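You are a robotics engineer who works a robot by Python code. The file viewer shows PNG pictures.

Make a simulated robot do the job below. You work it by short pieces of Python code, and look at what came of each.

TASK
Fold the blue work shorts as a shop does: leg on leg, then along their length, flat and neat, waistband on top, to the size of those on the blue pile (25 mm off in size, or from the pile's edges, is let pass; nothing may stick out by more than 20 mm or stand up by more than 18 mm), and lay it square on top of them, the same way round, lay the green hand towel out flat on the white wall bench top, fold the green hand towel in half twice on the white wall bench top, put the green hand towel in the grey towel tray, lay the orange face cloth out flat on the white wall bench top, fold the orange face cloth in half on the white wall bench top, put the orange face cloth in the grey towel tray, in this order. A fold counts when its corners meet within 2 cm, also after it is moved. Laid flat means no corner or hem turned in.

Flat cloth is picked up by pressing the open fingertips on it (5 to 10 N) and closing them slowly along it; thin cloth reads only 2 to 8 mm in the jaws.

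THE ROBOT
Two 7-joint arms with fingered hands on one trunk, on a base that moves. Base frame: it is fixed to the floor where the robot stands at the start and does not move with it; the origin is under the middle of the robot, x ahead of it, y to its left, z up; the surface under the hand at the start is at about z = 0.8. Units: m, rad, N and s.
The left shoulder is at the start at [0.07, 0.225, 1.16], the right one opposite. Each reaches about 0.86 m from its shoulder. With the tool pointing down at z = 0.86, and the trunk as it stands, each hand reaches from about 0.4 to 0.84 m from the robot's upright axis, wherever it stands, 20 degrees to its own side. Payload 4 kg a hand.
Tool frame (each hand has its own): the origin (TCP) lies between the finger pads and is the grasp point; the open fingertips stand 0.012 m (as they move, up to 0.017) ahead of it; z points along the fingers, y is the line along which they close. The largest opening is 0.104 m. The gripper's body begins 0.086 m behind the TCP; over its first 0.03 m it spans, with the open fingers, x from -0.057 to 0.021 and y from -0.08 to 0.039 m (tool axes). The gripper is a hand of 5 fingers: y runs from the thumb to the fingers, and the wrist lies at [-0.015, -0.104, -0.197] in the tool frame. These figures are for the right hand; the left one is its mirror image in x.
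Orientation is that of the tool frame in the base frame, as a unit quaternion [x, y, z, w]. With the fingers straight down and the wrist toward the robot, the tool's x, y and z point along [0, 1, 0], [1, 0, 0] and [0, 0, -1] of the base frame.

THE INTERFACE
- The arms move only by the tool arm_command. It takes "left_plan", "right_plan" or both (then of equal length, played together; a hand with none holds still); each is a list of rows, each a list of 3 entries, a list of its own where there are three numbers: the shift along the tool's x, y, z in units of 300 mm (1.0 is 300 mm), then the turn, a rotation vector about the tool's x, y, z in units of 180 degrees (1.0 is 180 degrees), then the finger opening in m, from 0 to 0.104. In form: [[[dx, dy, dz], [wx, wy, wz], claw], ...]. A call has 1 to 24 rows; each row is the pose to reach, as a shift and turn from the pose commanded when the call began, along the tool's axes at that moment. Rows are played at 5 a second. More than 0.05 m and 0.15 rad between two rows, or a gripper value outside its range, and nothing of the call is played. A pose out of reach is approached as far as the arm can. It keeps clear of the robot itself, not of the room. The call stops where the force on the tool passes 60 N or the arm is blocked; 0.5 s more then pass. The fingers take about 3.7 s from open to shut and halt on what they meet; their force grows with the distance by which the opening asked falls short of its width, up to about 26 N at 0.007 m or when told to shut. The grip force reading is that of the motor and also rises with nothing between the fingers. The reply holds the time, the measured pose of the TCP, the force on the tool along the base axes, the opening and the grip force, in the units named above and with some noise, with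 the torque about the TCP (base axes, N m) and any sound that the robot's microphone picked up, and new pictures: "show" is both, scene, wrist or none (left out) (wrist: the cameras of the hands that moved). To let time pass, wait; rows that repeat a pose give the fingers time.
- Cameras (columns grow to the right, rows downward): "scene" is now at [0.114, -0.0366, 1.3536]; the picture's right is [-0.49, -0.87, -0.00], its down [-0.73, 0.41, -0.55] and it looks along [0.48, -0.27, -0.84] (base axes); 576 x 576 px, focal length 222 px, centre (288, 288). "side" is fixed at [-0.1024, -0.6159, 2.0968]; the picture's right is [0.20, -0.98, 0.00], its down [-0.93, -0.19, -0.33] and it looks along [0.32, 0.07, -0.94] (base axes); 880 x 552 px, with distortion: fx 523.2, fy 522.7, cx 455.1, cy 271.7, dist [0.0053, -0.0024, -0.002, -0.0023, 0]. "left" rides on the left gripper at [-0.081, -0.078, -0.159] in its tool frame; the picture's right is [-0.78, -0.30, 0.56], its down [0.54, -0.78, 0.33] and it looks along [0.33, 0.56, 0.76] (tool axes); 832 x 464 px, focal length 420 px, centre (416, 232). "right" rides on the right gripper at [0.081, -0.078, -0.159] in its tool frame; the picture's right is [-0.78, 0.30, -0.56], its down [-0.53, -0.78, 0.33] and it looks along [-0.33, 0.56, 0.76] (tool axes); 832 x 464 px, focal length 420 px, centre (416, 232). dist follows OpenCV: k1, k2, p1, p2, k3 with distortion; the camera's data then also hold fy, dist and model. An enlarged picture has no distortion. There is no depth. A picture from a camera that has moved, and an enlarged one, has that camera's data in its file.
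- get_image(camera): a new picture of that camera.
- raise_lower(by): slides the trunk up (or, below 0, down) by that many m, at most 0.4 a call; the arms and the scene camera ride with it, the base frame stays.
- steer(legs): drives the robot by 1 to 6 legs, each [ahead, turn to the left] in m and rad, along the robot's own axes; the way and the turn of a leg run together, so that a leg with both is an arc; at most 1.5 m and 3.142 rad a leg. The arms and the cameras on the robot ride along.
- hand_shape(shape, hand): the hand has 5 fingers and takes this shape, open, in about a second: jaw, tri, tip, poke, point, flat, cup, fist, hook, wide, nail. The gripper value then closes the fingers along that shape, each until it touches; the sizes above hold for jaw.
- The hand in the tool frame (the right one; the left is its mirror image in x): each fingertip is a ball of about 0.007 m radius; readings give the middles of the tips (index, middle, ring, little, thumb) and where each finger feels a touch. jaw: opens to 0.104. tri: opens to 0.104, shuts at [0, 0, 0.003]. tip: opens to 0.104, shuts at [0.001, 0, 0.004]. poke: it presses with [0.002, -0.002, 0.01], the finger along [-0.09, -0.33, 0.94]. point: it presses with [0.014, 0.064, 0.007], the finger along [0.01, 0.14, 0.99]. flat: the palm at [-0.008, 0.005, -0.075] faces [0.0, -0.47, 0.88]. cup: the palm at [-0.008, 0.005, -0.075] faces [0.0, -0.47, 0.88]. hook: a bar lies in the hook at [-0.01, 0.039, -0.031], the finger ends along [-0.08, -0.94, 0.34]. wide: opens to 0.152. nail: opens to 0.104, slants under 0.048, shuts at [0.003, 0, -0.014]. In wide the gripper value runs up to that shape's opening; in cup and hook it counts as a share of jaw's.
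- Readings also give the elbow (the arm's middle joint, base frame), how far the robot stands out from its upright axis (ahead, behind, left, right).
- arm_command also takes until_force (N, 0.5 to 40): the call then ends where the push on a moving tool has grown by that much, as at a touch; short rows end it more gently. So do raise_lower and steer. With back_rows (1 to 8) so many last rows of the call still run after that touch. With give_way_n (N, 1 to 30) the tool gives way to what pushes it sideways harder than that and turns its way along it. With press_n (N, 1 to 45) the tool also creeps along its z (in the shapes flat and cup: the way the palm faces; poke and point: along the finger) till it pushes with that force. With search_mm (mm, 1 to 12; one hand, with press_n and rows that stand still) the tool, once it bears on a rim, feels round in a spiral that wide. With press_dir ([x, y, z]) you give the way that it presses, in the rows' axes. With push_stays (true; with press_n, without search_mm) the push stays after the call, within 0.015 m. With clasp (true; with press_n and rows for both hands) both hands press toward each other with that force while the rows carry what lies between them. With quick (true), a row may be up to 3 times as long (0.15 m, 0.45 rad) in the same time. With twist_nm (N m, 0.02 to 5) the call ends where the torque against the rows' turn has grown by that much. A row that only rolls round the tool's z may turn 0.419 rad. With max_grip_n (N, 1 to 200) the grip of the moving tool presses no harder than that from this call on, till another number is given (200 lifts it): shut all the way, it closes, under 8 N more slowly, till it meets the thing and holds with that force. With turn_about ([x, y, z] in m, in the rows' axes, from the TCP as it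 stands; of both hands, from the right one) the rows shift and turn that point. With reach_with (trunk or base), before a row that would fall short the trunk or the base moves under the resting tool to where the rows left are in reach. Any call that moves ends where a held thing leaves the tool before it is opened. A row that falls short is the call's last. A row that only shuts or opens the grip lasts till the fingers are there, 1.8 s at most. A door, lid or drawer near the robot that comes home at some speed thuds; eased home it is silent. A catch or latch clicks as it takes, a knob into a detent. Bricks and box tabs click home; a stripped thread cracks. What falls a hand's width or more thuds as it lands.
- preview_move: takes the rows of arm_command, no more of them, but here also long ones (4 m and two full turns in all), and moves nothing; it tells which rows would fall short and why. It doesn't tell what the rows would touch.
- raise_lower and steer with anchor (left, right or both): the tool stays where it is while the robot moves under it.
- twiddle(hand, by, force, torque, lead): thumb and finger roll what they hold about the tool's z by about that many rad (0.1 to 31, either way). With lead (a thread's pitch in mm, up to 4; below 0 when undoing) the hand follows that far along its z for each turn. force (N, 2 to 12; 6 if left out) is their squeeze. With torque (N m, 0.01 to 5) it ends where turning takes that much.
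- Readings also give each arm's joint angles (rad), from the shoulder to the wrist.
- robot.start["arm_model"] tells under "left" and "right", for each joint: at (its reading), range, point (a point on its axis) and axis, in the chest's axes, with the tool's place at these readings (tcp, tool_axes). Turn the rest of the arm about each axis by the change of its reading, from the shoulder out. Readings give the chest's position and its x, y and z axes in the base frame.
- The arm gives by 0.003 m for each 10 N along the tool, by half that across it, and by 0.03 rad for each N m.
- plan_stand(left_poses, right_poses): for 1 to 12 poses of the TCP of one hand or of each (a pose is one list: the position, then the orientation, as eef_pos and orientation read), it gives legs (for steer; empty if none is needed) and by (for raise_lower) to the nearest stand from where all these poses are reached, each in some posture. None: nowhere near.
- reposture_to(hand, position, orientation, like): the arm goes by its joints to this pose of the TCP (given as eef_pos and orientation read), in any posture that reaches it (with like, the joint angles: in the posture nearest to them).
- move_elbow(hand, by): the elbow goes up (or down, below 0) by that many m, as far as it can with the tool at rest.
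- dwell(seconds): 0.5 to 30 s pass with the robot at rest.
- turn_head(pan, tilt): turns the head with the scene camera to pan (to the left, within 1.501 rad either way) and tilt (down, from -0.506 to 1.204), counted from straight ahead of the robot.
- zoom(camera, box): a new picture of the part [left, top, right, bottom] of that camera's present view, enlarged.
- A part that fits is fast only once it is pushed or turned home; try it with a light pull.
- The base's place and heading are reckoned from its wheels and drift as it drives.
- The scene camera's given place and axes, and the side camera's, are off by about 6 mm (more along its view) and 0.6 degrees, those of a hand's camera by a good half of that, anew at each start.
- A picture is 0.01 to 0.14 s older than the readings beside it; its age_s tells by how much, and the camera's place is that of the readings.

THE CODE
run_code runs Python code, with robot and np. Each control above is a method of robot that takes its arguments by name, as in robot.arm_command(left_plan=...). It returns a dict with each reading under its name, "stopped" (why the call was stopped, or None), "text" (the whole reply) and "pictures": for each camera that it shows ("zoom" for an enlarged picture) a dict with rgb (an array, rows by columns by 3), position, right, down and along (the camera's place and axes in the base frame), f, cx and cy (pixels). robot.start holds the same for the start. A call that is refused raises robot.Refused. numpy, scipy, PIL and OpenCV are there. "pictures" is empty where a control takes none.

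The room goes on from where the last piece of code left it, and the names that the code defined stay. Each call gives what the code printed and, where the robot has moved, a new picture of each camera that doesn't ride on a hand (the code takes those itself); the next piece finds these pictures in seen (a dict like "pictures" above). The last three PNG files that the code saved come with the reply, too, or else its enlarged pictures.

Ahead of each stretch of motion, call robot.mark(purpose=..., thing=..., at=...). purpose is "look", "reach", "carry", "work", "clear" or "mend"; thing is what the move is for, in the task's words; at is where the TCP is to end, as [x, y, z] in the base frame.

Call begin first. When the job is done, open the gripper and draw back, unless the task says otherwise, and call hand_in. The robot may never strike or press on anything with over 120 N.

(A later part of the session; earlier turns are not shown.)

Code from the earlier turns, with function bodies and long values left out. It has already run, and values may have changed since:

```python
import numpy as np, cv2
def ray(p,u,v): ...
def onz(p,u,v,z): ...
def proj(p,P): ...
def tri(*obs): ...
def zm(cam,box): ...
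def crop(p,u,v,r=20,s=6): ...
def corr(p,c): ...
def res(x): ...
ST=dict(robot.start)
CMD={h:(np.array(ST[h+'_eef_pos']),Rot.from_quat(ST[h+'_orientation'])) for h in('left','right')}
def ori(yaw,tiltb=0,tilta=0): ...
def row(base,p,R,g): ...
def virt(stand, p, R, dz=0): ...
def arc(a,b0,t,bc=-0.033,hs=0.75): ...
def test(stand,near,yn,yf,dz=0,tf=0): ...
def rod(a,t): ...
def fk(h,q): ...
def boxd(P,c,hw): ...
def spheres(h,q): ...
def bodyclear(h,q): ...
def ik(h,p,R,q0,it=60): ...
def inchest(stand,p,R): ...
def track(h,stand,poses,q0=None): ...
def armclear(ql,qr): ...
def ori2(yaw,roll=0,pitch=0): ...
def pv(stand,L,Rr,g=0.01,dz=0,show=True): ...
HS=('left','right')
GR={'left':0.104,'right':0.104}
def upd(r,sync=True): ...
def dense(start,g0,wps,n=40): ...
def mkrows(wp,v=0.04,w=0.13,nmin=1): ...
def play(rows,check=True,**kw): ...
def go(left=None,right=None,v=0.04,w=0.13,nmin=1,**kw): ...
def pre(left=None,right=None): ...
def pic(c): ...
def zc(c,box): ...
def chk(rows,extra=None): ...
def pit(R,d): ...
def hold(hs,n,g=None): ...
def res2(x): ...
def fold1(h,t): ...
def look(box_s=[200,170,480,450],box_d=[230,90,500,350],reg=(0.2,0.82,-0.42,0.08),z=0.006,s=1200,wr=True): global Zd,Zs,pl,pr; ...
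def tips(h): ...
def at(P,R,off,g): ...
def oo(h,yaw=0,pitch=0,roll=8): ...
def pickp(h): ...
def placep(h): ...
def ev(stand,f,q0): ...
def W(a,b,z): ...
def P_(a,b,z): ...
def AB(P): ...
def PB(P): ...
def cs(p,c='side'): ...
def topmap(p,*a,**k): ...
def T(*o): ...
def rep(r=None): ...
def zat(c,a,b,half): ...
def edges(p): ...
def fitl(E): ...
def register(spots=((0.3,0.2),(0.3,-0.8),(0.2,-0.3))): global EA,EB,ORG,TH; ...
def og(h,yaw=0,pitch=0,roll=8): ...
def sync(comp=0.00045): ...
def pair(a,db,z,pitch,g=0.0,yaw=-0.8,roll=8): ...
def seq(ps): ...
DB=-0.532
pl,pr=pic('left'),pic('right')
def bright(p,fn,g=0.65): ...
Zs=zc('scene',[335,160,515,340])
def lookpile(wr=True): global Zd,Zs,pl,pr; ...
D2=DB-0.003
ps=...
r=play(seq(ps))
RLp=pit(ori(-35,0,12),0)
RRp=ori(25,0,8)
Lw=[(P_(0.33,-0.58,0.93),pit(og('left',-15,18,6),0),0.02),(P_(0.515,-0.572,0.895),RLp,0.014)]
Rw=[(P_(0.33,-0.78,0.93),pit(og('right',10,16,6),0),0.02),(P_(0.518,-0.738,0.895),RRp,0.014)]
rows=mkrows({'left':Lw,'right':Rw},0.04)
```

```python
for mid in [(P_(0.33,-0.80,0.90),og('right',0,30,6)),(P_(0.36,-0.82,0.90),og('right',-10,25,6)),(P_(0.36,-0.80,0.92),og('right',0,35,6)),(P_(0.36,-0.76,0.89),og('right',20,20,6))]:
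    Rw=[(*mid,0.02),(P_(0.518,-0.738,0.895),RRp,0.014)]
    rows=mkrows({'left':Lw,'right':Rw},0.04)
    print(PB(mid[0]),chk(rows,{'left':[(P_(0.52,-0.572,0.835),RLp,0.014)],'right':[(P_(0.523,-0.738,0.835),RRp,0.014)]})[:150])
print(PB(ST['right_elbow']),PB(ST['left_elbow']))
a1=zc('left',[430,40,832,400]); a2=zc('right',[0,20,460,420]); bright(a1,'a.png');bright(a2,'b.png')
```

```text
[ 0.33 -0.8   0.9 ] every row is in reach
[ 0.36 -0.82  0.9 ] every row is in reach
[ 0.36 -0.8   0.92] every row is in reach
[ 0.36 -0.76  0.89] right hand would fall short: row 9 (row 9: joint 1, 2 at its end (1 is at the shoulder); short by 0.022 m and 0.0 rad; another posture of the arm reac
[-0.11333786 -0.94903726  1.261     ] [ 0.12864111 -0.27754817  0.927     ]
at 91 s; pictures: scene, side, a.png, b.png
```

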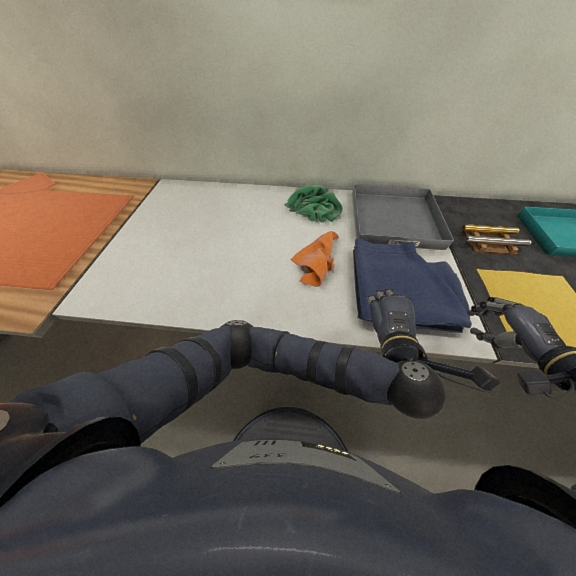

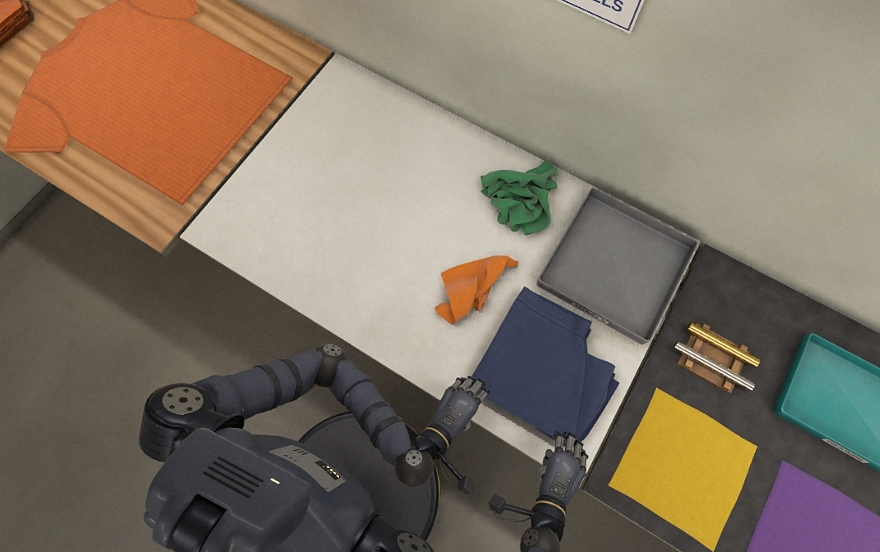

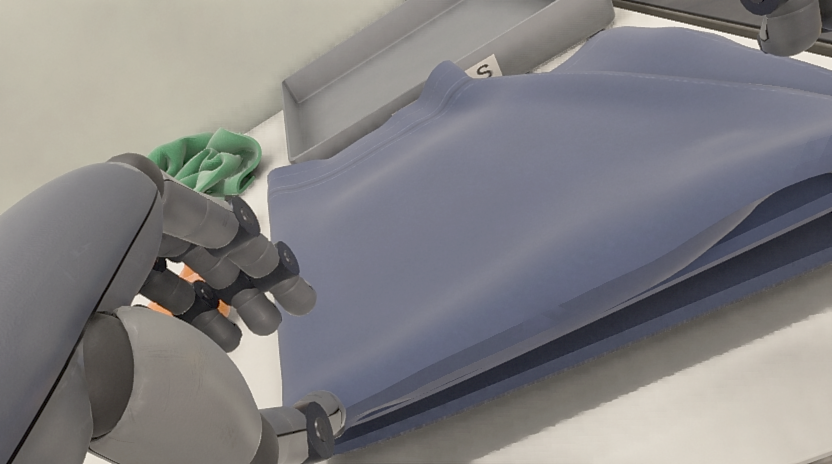

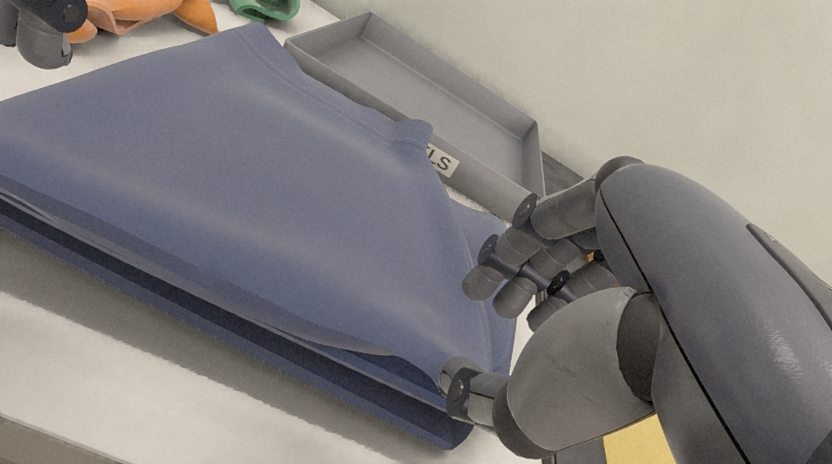

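```python
T((a1,445,61),(a2,420,120),(Zs,278,95)); T((a1,270,170),(a2,258,21),(Zs,82,85))
Rw=[(P_(0.35,-0.80,0.905),og('right',0,30,6),0.02),(P_(0.518,-0.738,0.895),RRp,0.014)]
robot.mark(purpose='work',thing='blue work shorts',at=P_(0.523,-0.738,0.84).tolist())
r=go(Lw,Rw); rep(r); print(PB(ST['right_elbow']),PB(ST['left_elbow'])); lookpile()
```

```text
[ 0.5326 -0.7326  0.8663] [0.0031 0.0034 0.0014]
[ 0.541  -0.5677  0.8599] [0.0018 0.0028 0.0029]
left [ 0.5154 -0.5708  0.8934] F [-0.1  0.9  0.4] open 0.0137 gf 0.1 q [ 1.34 -0.1  -1.49  0.97  0.77 -0.87  0.64]
right [ 0.5188 -0.7378  0.8951] F [-1.   0.5  0.3] open 0.0133 gf 0.1 q [ 0.98  0.9  -0.89  1.38  1.21 -0.9  -0.13]
t 93.7 stopped None chest [-0.154 -0.41   1.162] hd 0.3
[ 0.10508425 -0.88171875  1.05      ] [ 0.23319441 -0.23711283  1.089     ]
at 94 s; pictures: scene, side, b.png, c.png, a.png
```

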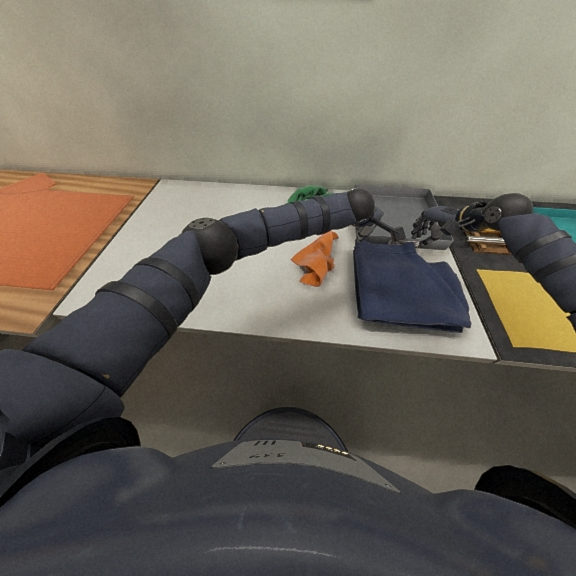

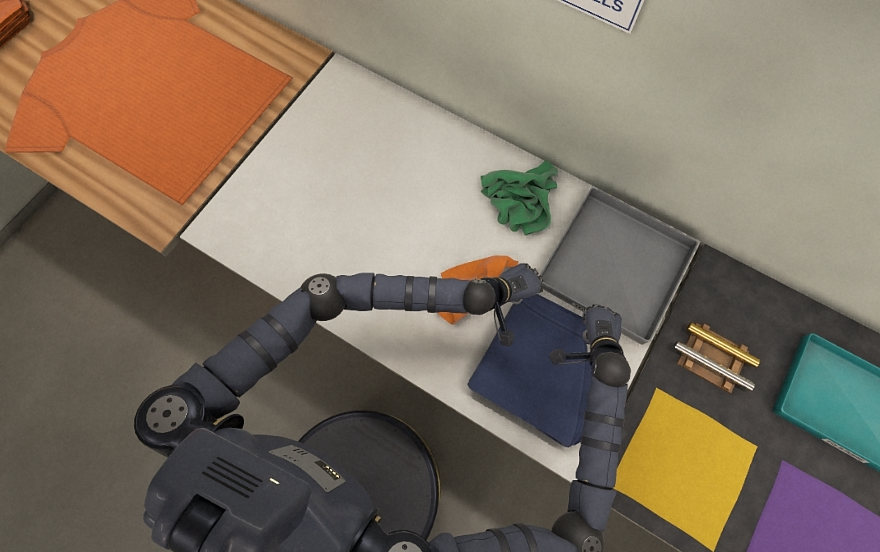

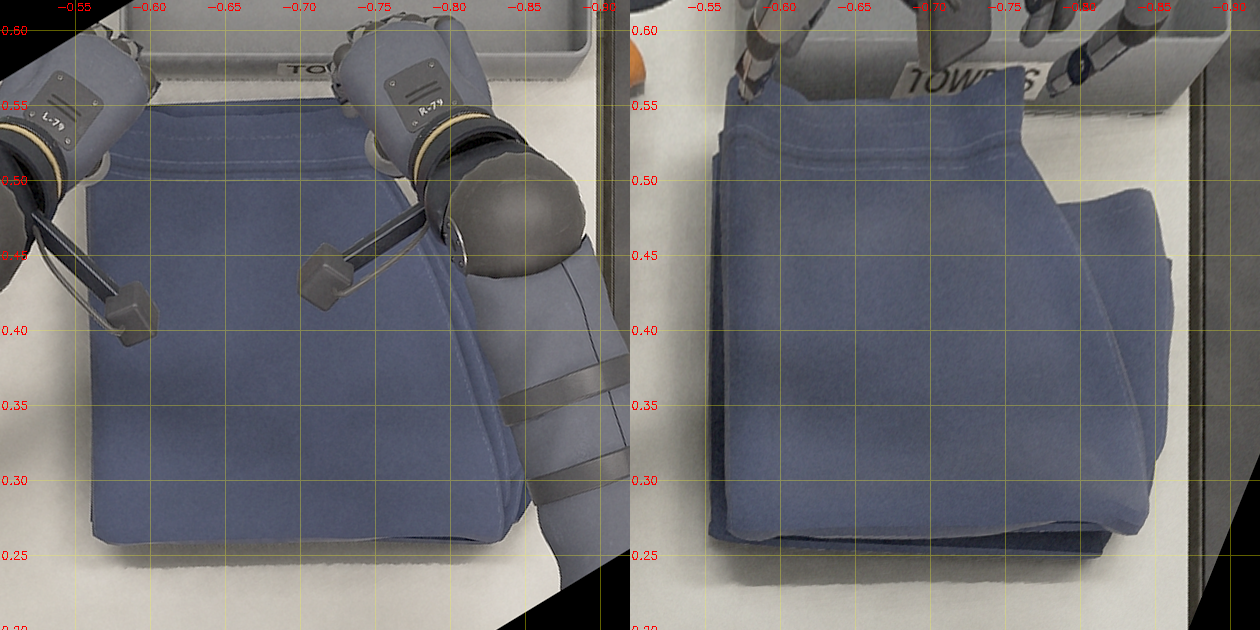

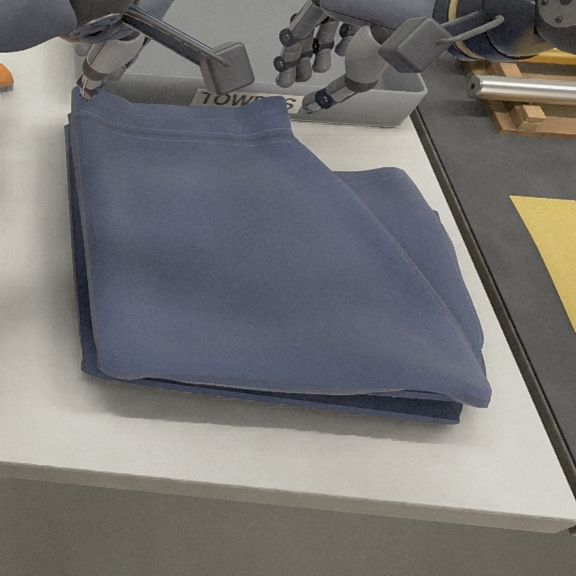

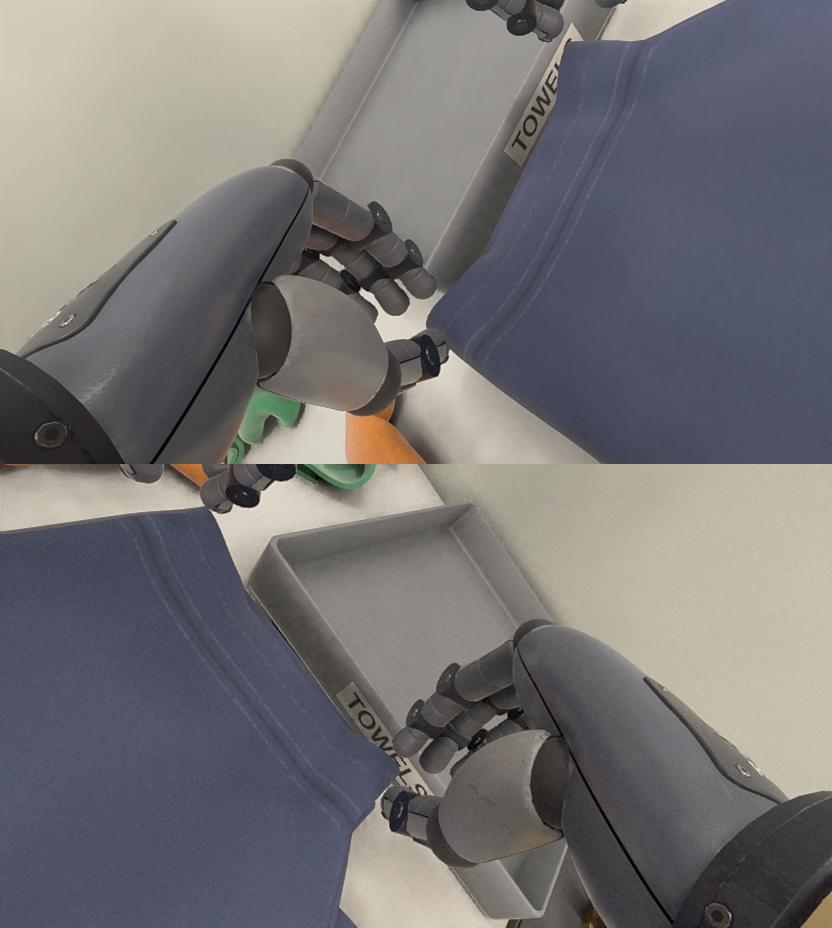

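```python
sync()
RLp=ori(-35,0,2); RRp=ori(25,0,1)
r=go([(P_(0.520,-0.574,0.852),RLp,0.014)],[(P_(0.523,-0.738,0.852),RRp,0.014)],v=0.02)
r=play(hold(HS,13),press_n=15); rep(r)
for h in HS: print(h,np.array([PB(t) for t in tips(h)]).round(4))
lookpile()
```

```text
left [ 0.5196 -0.5739  0.8478] F [ 1.4  0.2 14.7] open 0.0095 gf 0.5 q [ 1.29 -0.25 -1.41  0.6   1.   -0.82  0.32]
right [ 0.5239 -0.7369  0.8467] F [ 1.1 -2.3 15.3] open 0.0118 gf 0.6 q [ 0.98  0.79 -0.91  1.18  1.25 -0.93 -0.22]
t 98.3 stopped None chest [-0.158 -0.409  1.162] hd 0.3
left [[ 0.5245 -0.5849  0.8452]
 [ 0.5353 -0.5715  0.8449]
 [ 0.5411 -0.5541  0.8492]
 [ 0.5502 -0.543   0.8606]
 [ 0.5111 -0.5675  0.8454]]
right [[ 0.5323 -0.7275  0.8435]
 [ 0.5392 -0.7425  0.8445]
 [ 0.542  -0.7585  0.8466]
 [ 0.5497 -0.7722  0.8596]
 [ 0.5172 -0.7396  0.8458]]
at 99 s; pictures: scene, side, b.png, c.png, a.png
```

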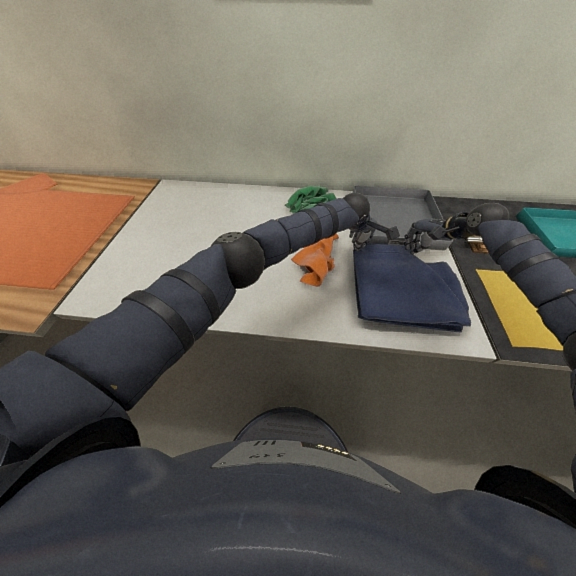

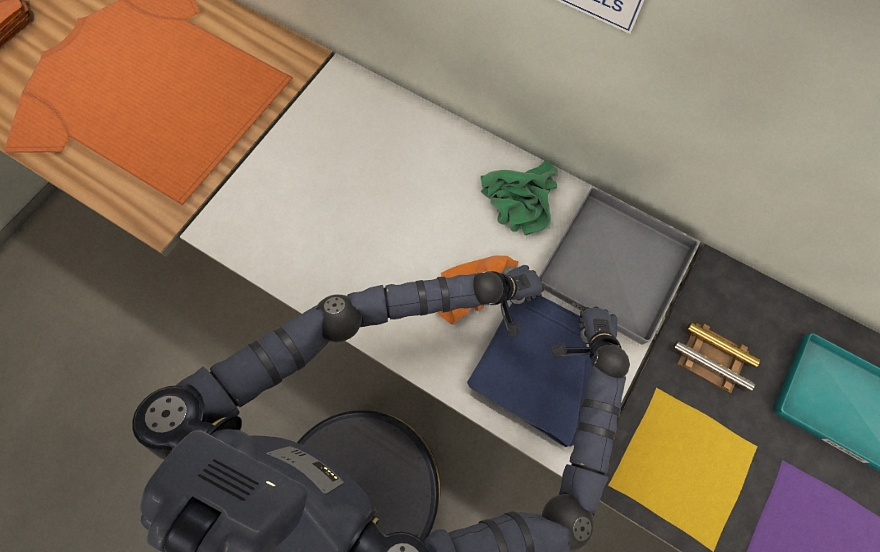

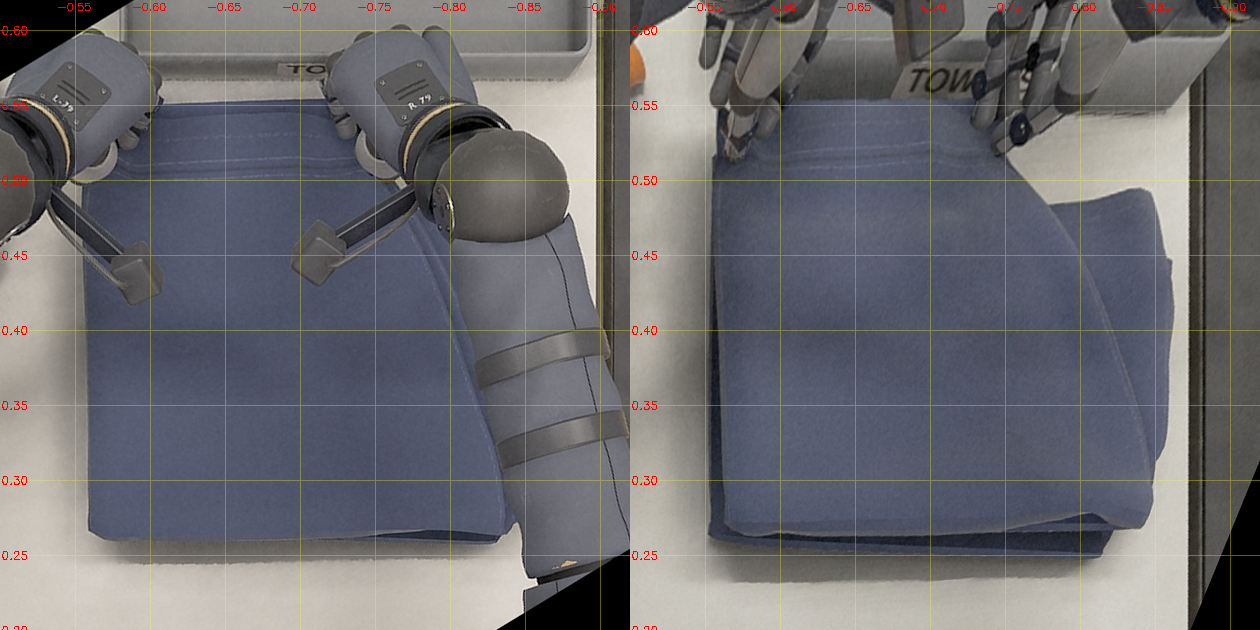

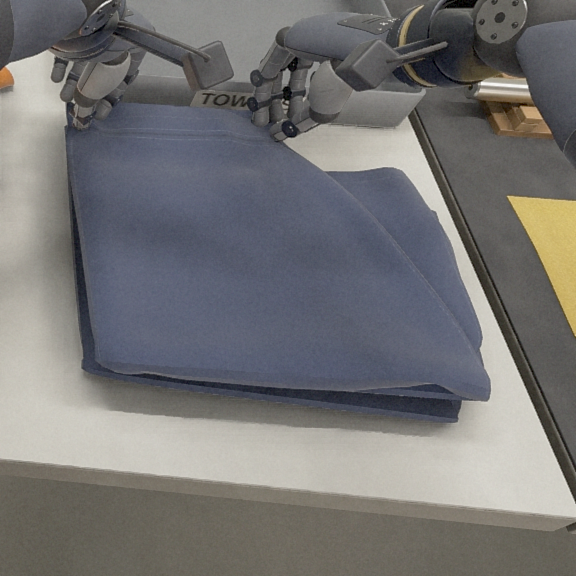

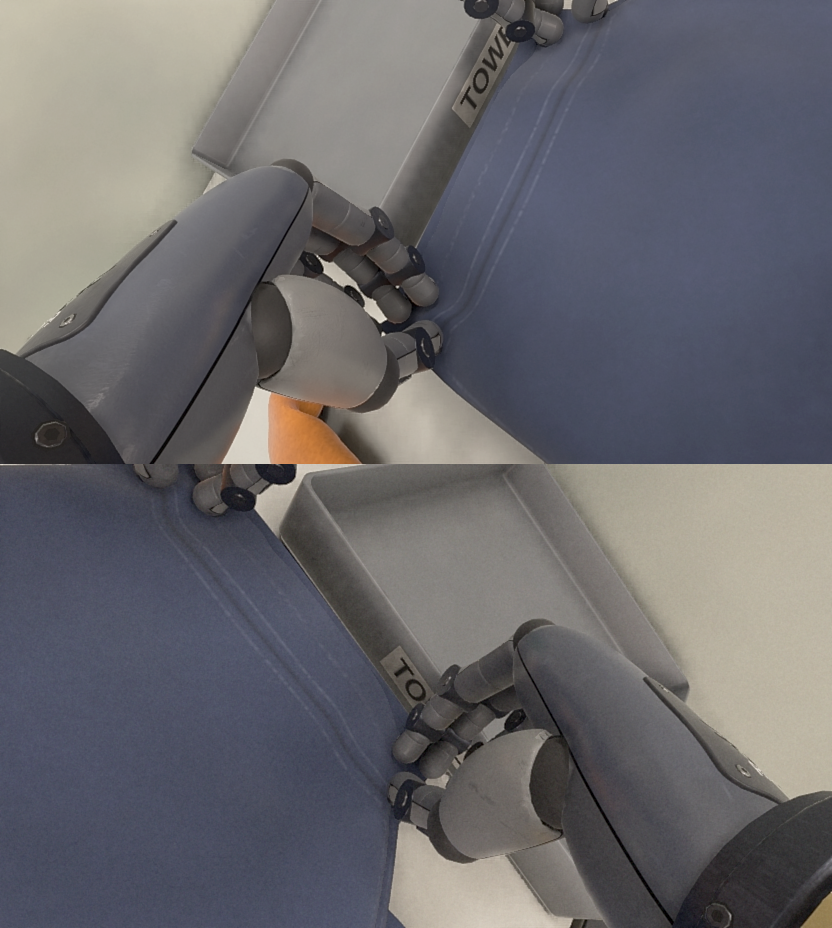

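```python
Z_before=zc('side',[450,270,650,470])
sync()
rows={h:[(CMD[h][0]+W(-0.016*min(1,max(0,k-1)/5),0,0.004*min(1,k/2)),CMD[h][1],0.014) for k in range(1,8)] for h in HS}
r=play(rows,press_n=5); rep(r); lookpile()
```

```text
left [ 0.5059 -0.5731  0.8489] F [ 5.8 -0.1  7. ] open 0.0087 gf 0.2 q [ 1.28 -0.18 -1.44  0.77  0.94 -0.87  0.44]
right [ 0.5083 -0.7379  0.8485] F [ 3.5 -0.7  5. ] open 0.0106 gf 0.4 q [ 0.95  0.84 -0.91  1.28  1.24 -0.95 -0.17]
t 100.3 stopped None chest [-0.155 -0.41   1.162] hd 0.3
at 100 s; pictures: scene, side, b.png, c.png, a.png
```

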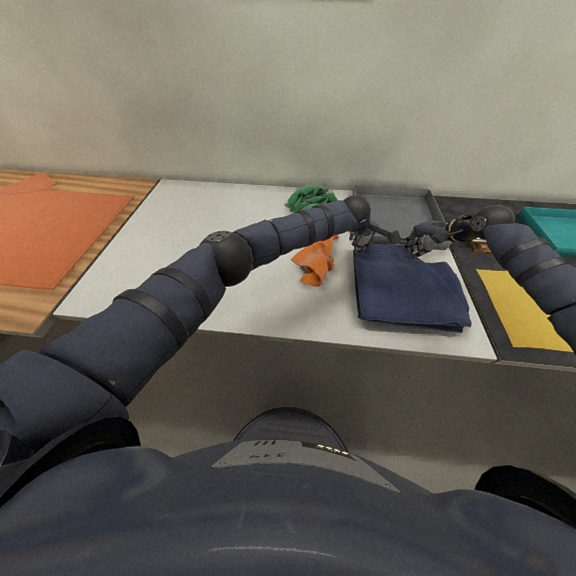

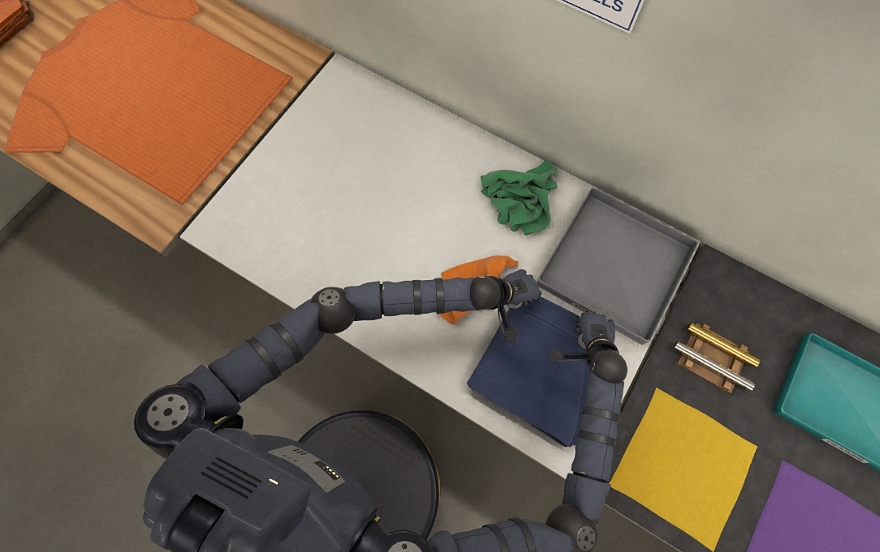

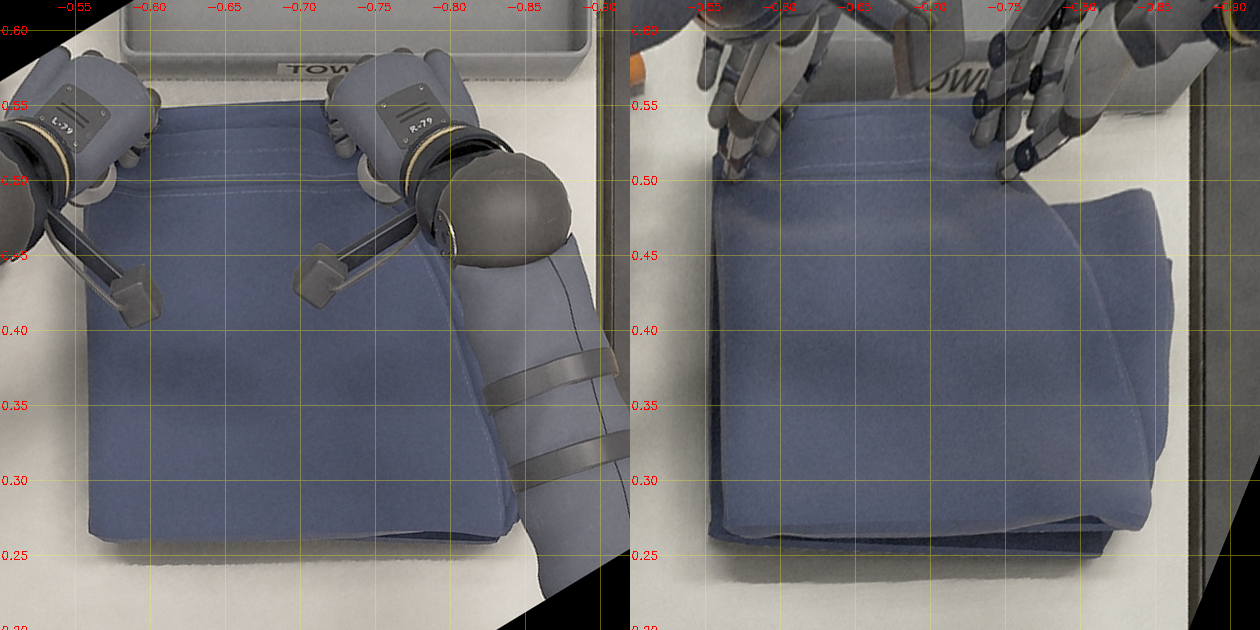

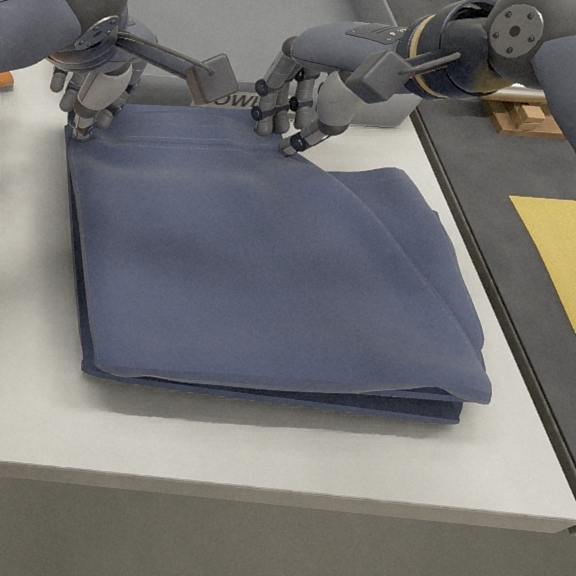

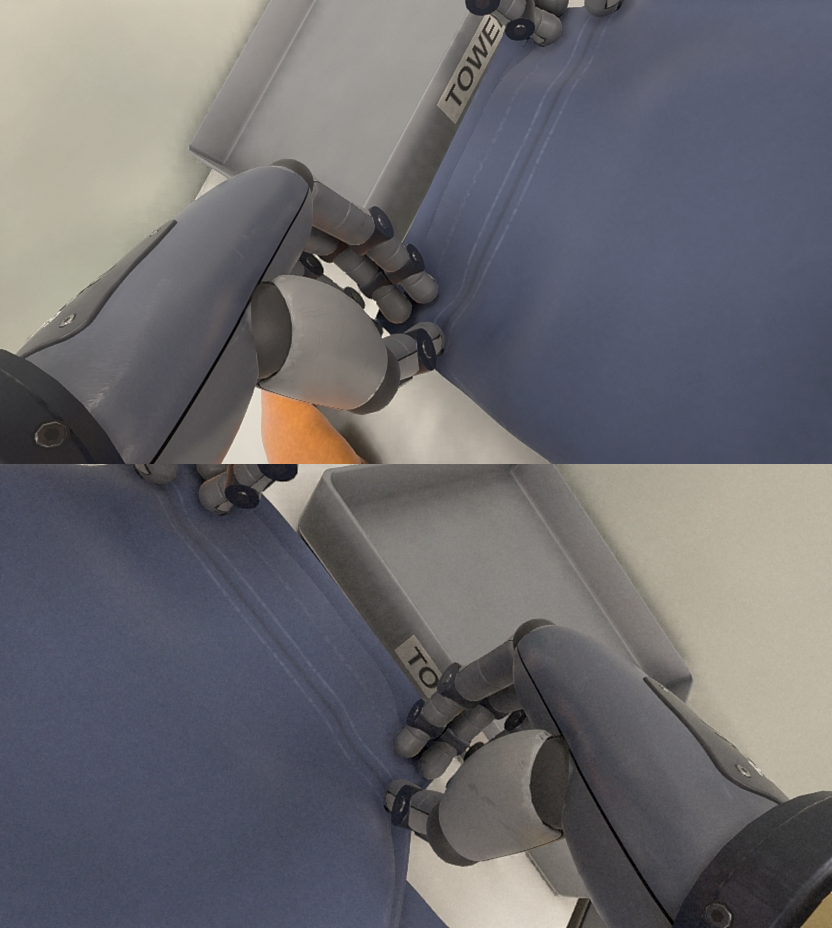

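```python
sync()
robot.mark(purpose='mend',thing='blue work shorts',at=P_(0.527,-0.738,0.848).tolist())
rows={h:[(CMD[h][0]+W(0.019*min(1,k/6),0,0),CMD[h][1],0.014) for k in range(1,8)] for h in HS}
r=play(rows,press_n=5); rep(r); lookpile()
```

```text
left [ 0.5214 -0.5738  0.8486] F [-2.4  2.   4.7] open 0.0084 gf 0.8 q [ 1.29 -0.26 -1.4   0.58  1.   -0.83  0.3 ]
right [ 0.5241 -0.7384  0.8474] F [-5.4  0.3  5.6] open 0.0103 gf 0.1 q [ 0.99  0.78 -0.91  1.18  1.25 -0.96 -0.23]
t 102.2 stopped None chest [-0.156 -0.41   1.162] hd 0.3
at 102 s; pictures: scene, side, b.png, c.png, a.png
```

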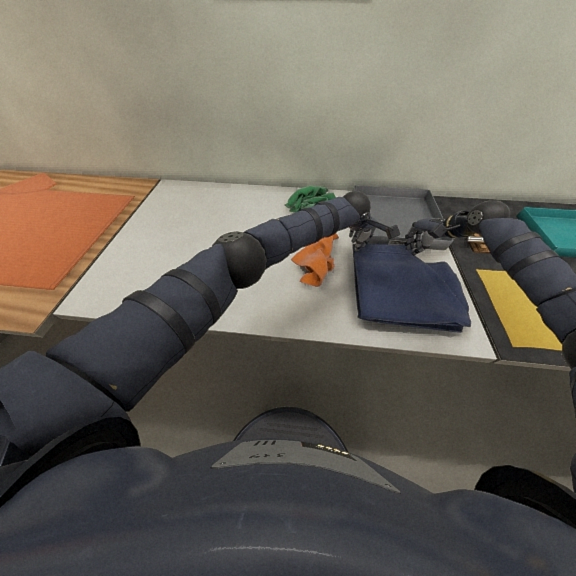

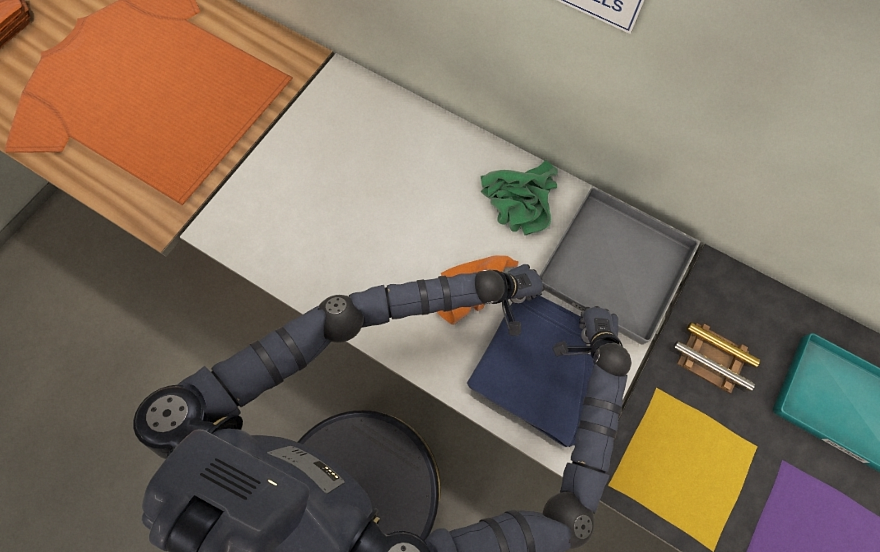

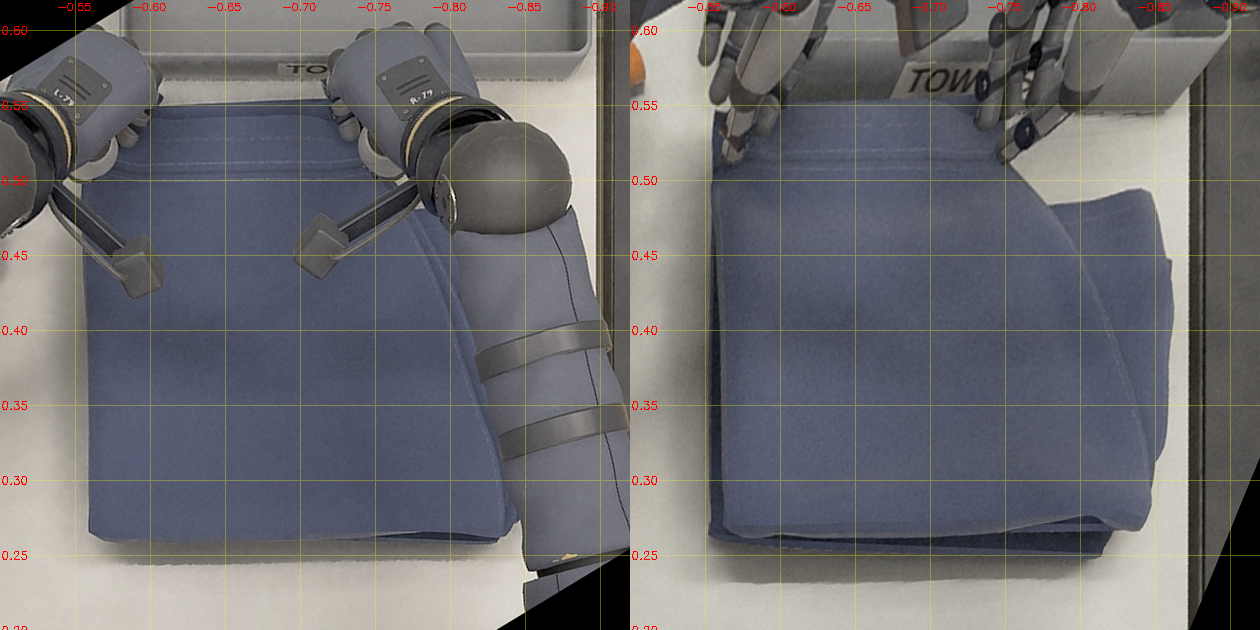

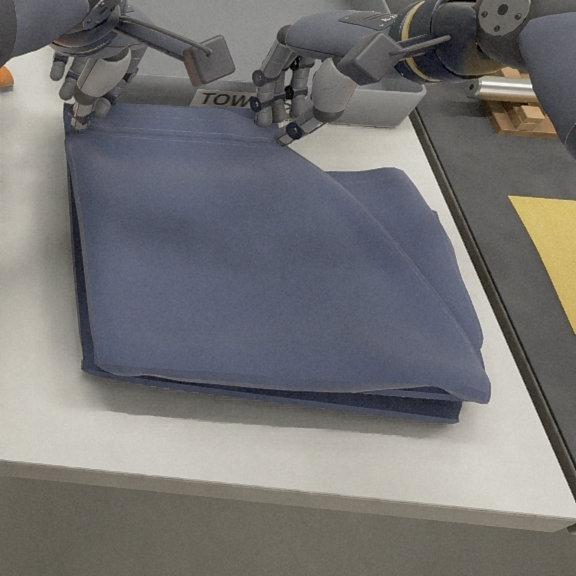

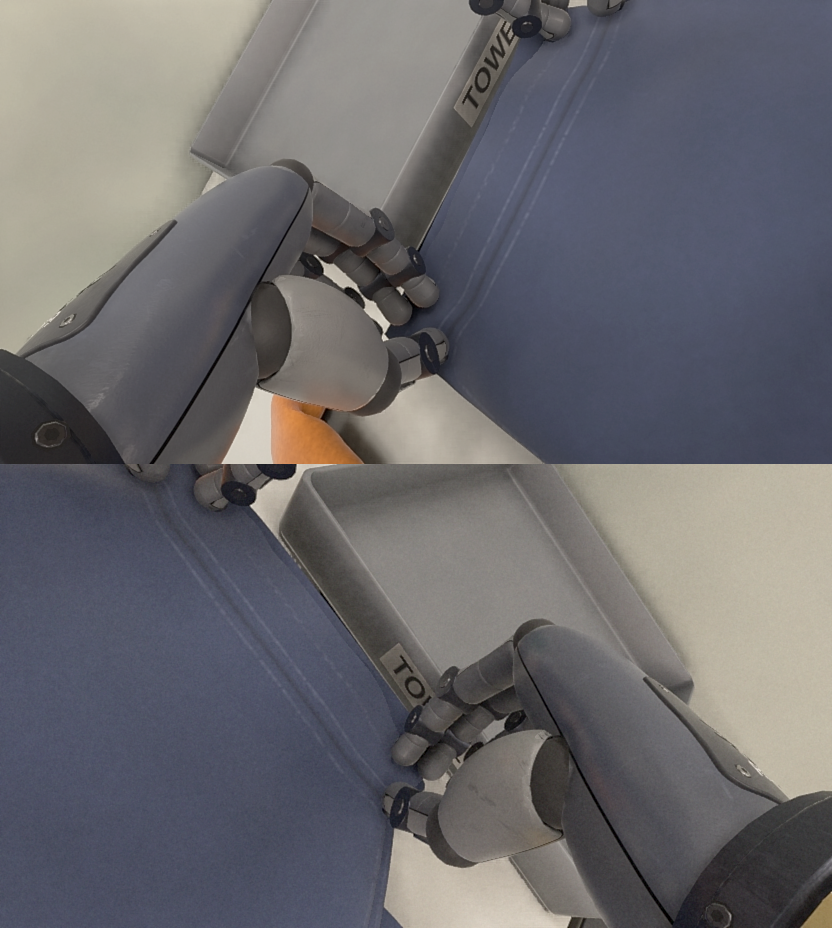

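```python
sync()
rows={h:[(CMD[h][0]+W(0.010*min(1,k/3),0,0),CMD[h][1],0.014) for k in range(1,5)] for h in HS}
r=play(rows,press_n=5); rep(r)
sync()
pL,RL_=CMD['left'];pR,RR_=CMD['right']
Lw=[(pL+W(-0.002,0,0.05),RL_,0.014),(P_(0.45,-0.12,1.04),ori(-10),0.06)]
Rw=[(pR+W(-0.002,0,0.05),RR_,0.014),(P_(0.42,-0.97,1.04),ori(5),0.06)]
Rw=[(pR+W(-0.002,0,0.05),RR_,0.014),(P_(0.50,-0.72,1.0),ori(10,0,15),0.06)]
robot.mark(purpose='clear',thing='blue work shorts',at=Rw[-1][0].tolist())
r=go(Lw,Rw,v=0.04); rep(r); lookpile()
```

```text
left [ 0.5317 -0.5733  0.8479] F [-1.9  3.2  4.2] open 0.0084 gf 0.7 q [ 1.3  -0.32 -1.36  0.44  1.05 -0.8   0.2 ]
right [ 0.534  -0.7386  0.8473] F [-4.9 -0.3  5. ] open 0.0106 gf 0.7 q [ 1.01  0.75 -0.91  1.12  1.25 -0.96 -0.26]
t 103.3 stopped None chest [-0.156 -0.41   1.162] hd 0.3
left [ 0.4515 -0.1193  1.04  ] F [ 1.2 -0.2 -0.2] open 0.0585 gf 0.1 q [ 1.54  1.02 -1.29  1.69  1.28 -1.25  0.51]
right [ 0.5012 -0.7199  1.0003] F [-0.5 -1.6 -0.5] open 0.0585 gf 0.1 q [ 1.03  0.97 -0.81  1.7   0.91 -1.08  0.43]
t 107.2 stopped None chest [-0.154 -0.41   1.161] hd 0.3
at 107 s; pictures: scene, side, b.png, c.png, a.png
```

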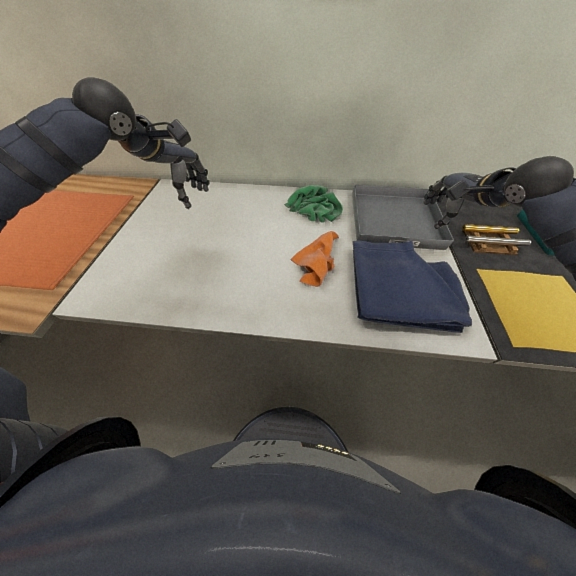

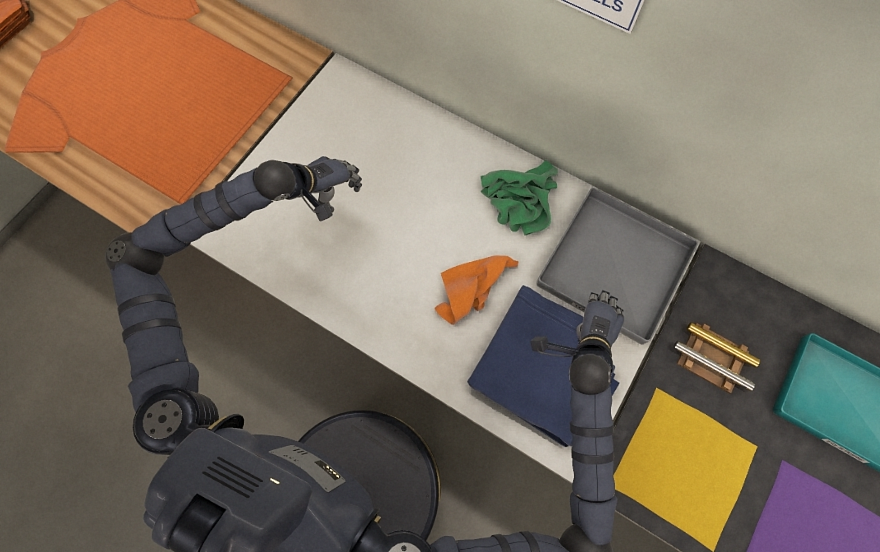

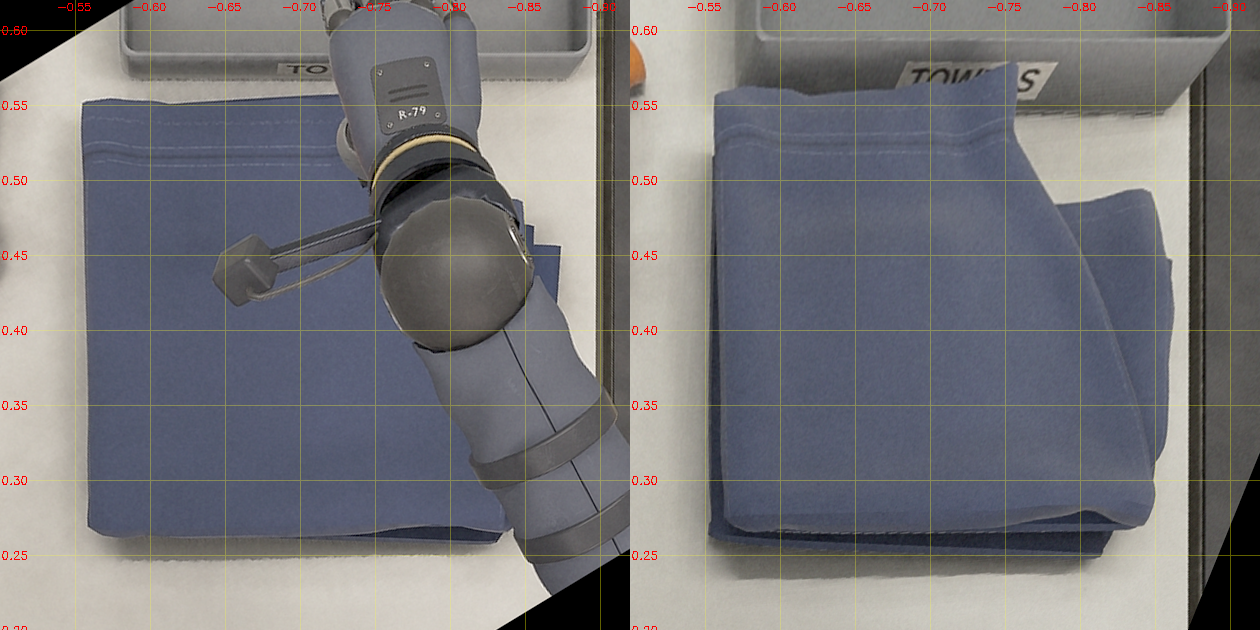

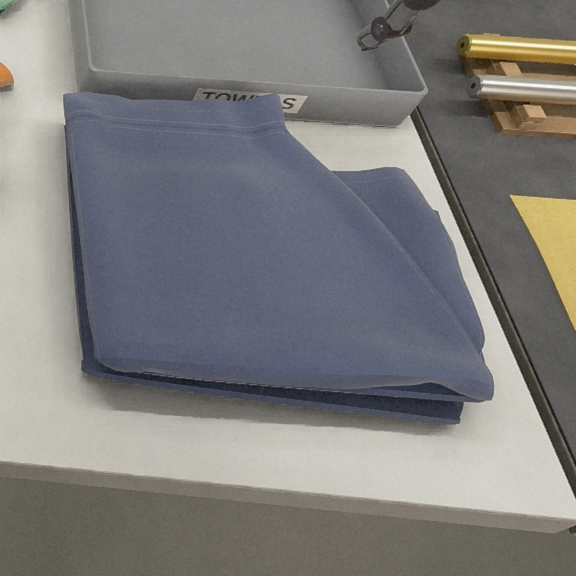

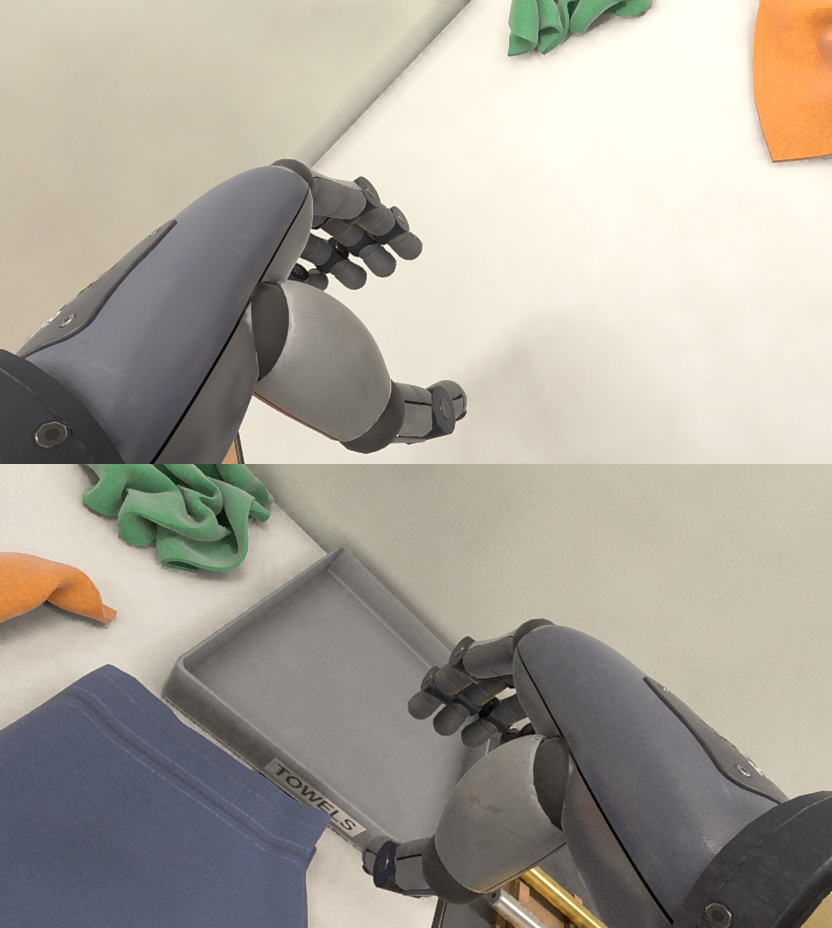

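```python
C1=zc('scene',[395,230,455,270]); C2=zc('right',[200,250,400,440]); C3=zc('scene',[420,295,480,340])
bright(C1,'a.png');bright(C2,'b.png');bright(C3,'c.png')
```

```text
at 107 s; pictures: a.png, b.png, c.png
```

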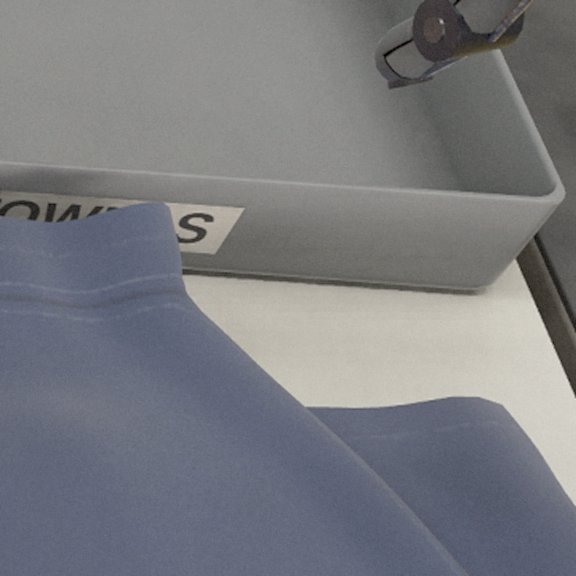

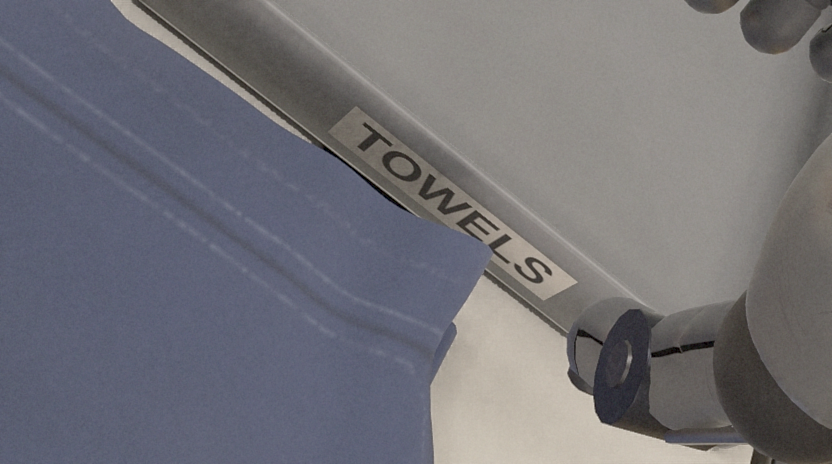

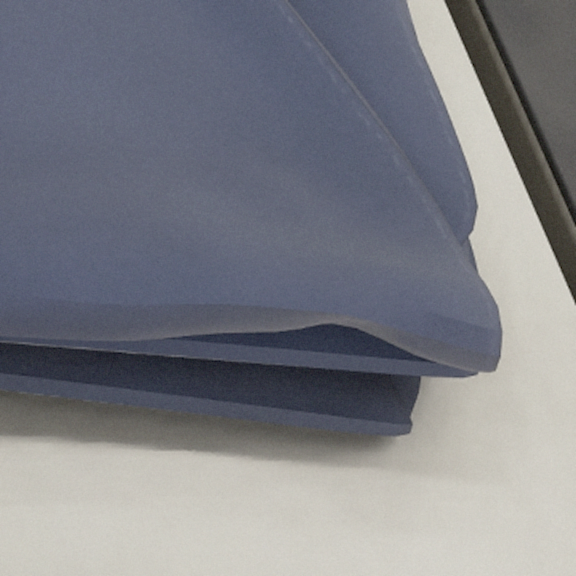

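```python
T((C1,166,203),(C2,492,249)); T((C1,184,277),(C2,446,333))
G1=zc('scene',[278,170,350,242]); G2=zc('side',[470,150,570,245]); G3=zc('right',[60,0,300,125])
bright(G1,'a.png',0.8);bright(G2,'b.png',0.8);bright(G3,'c.png',0.8)
```

```text
[ 0.5577 -0.7452  0.8482] [0.0011 0.0011]
[ 0.5294 -0.7476  0.8415] [0.0016 0.0016]
at 107 s; pictures: a.png, b.png, c.png
```

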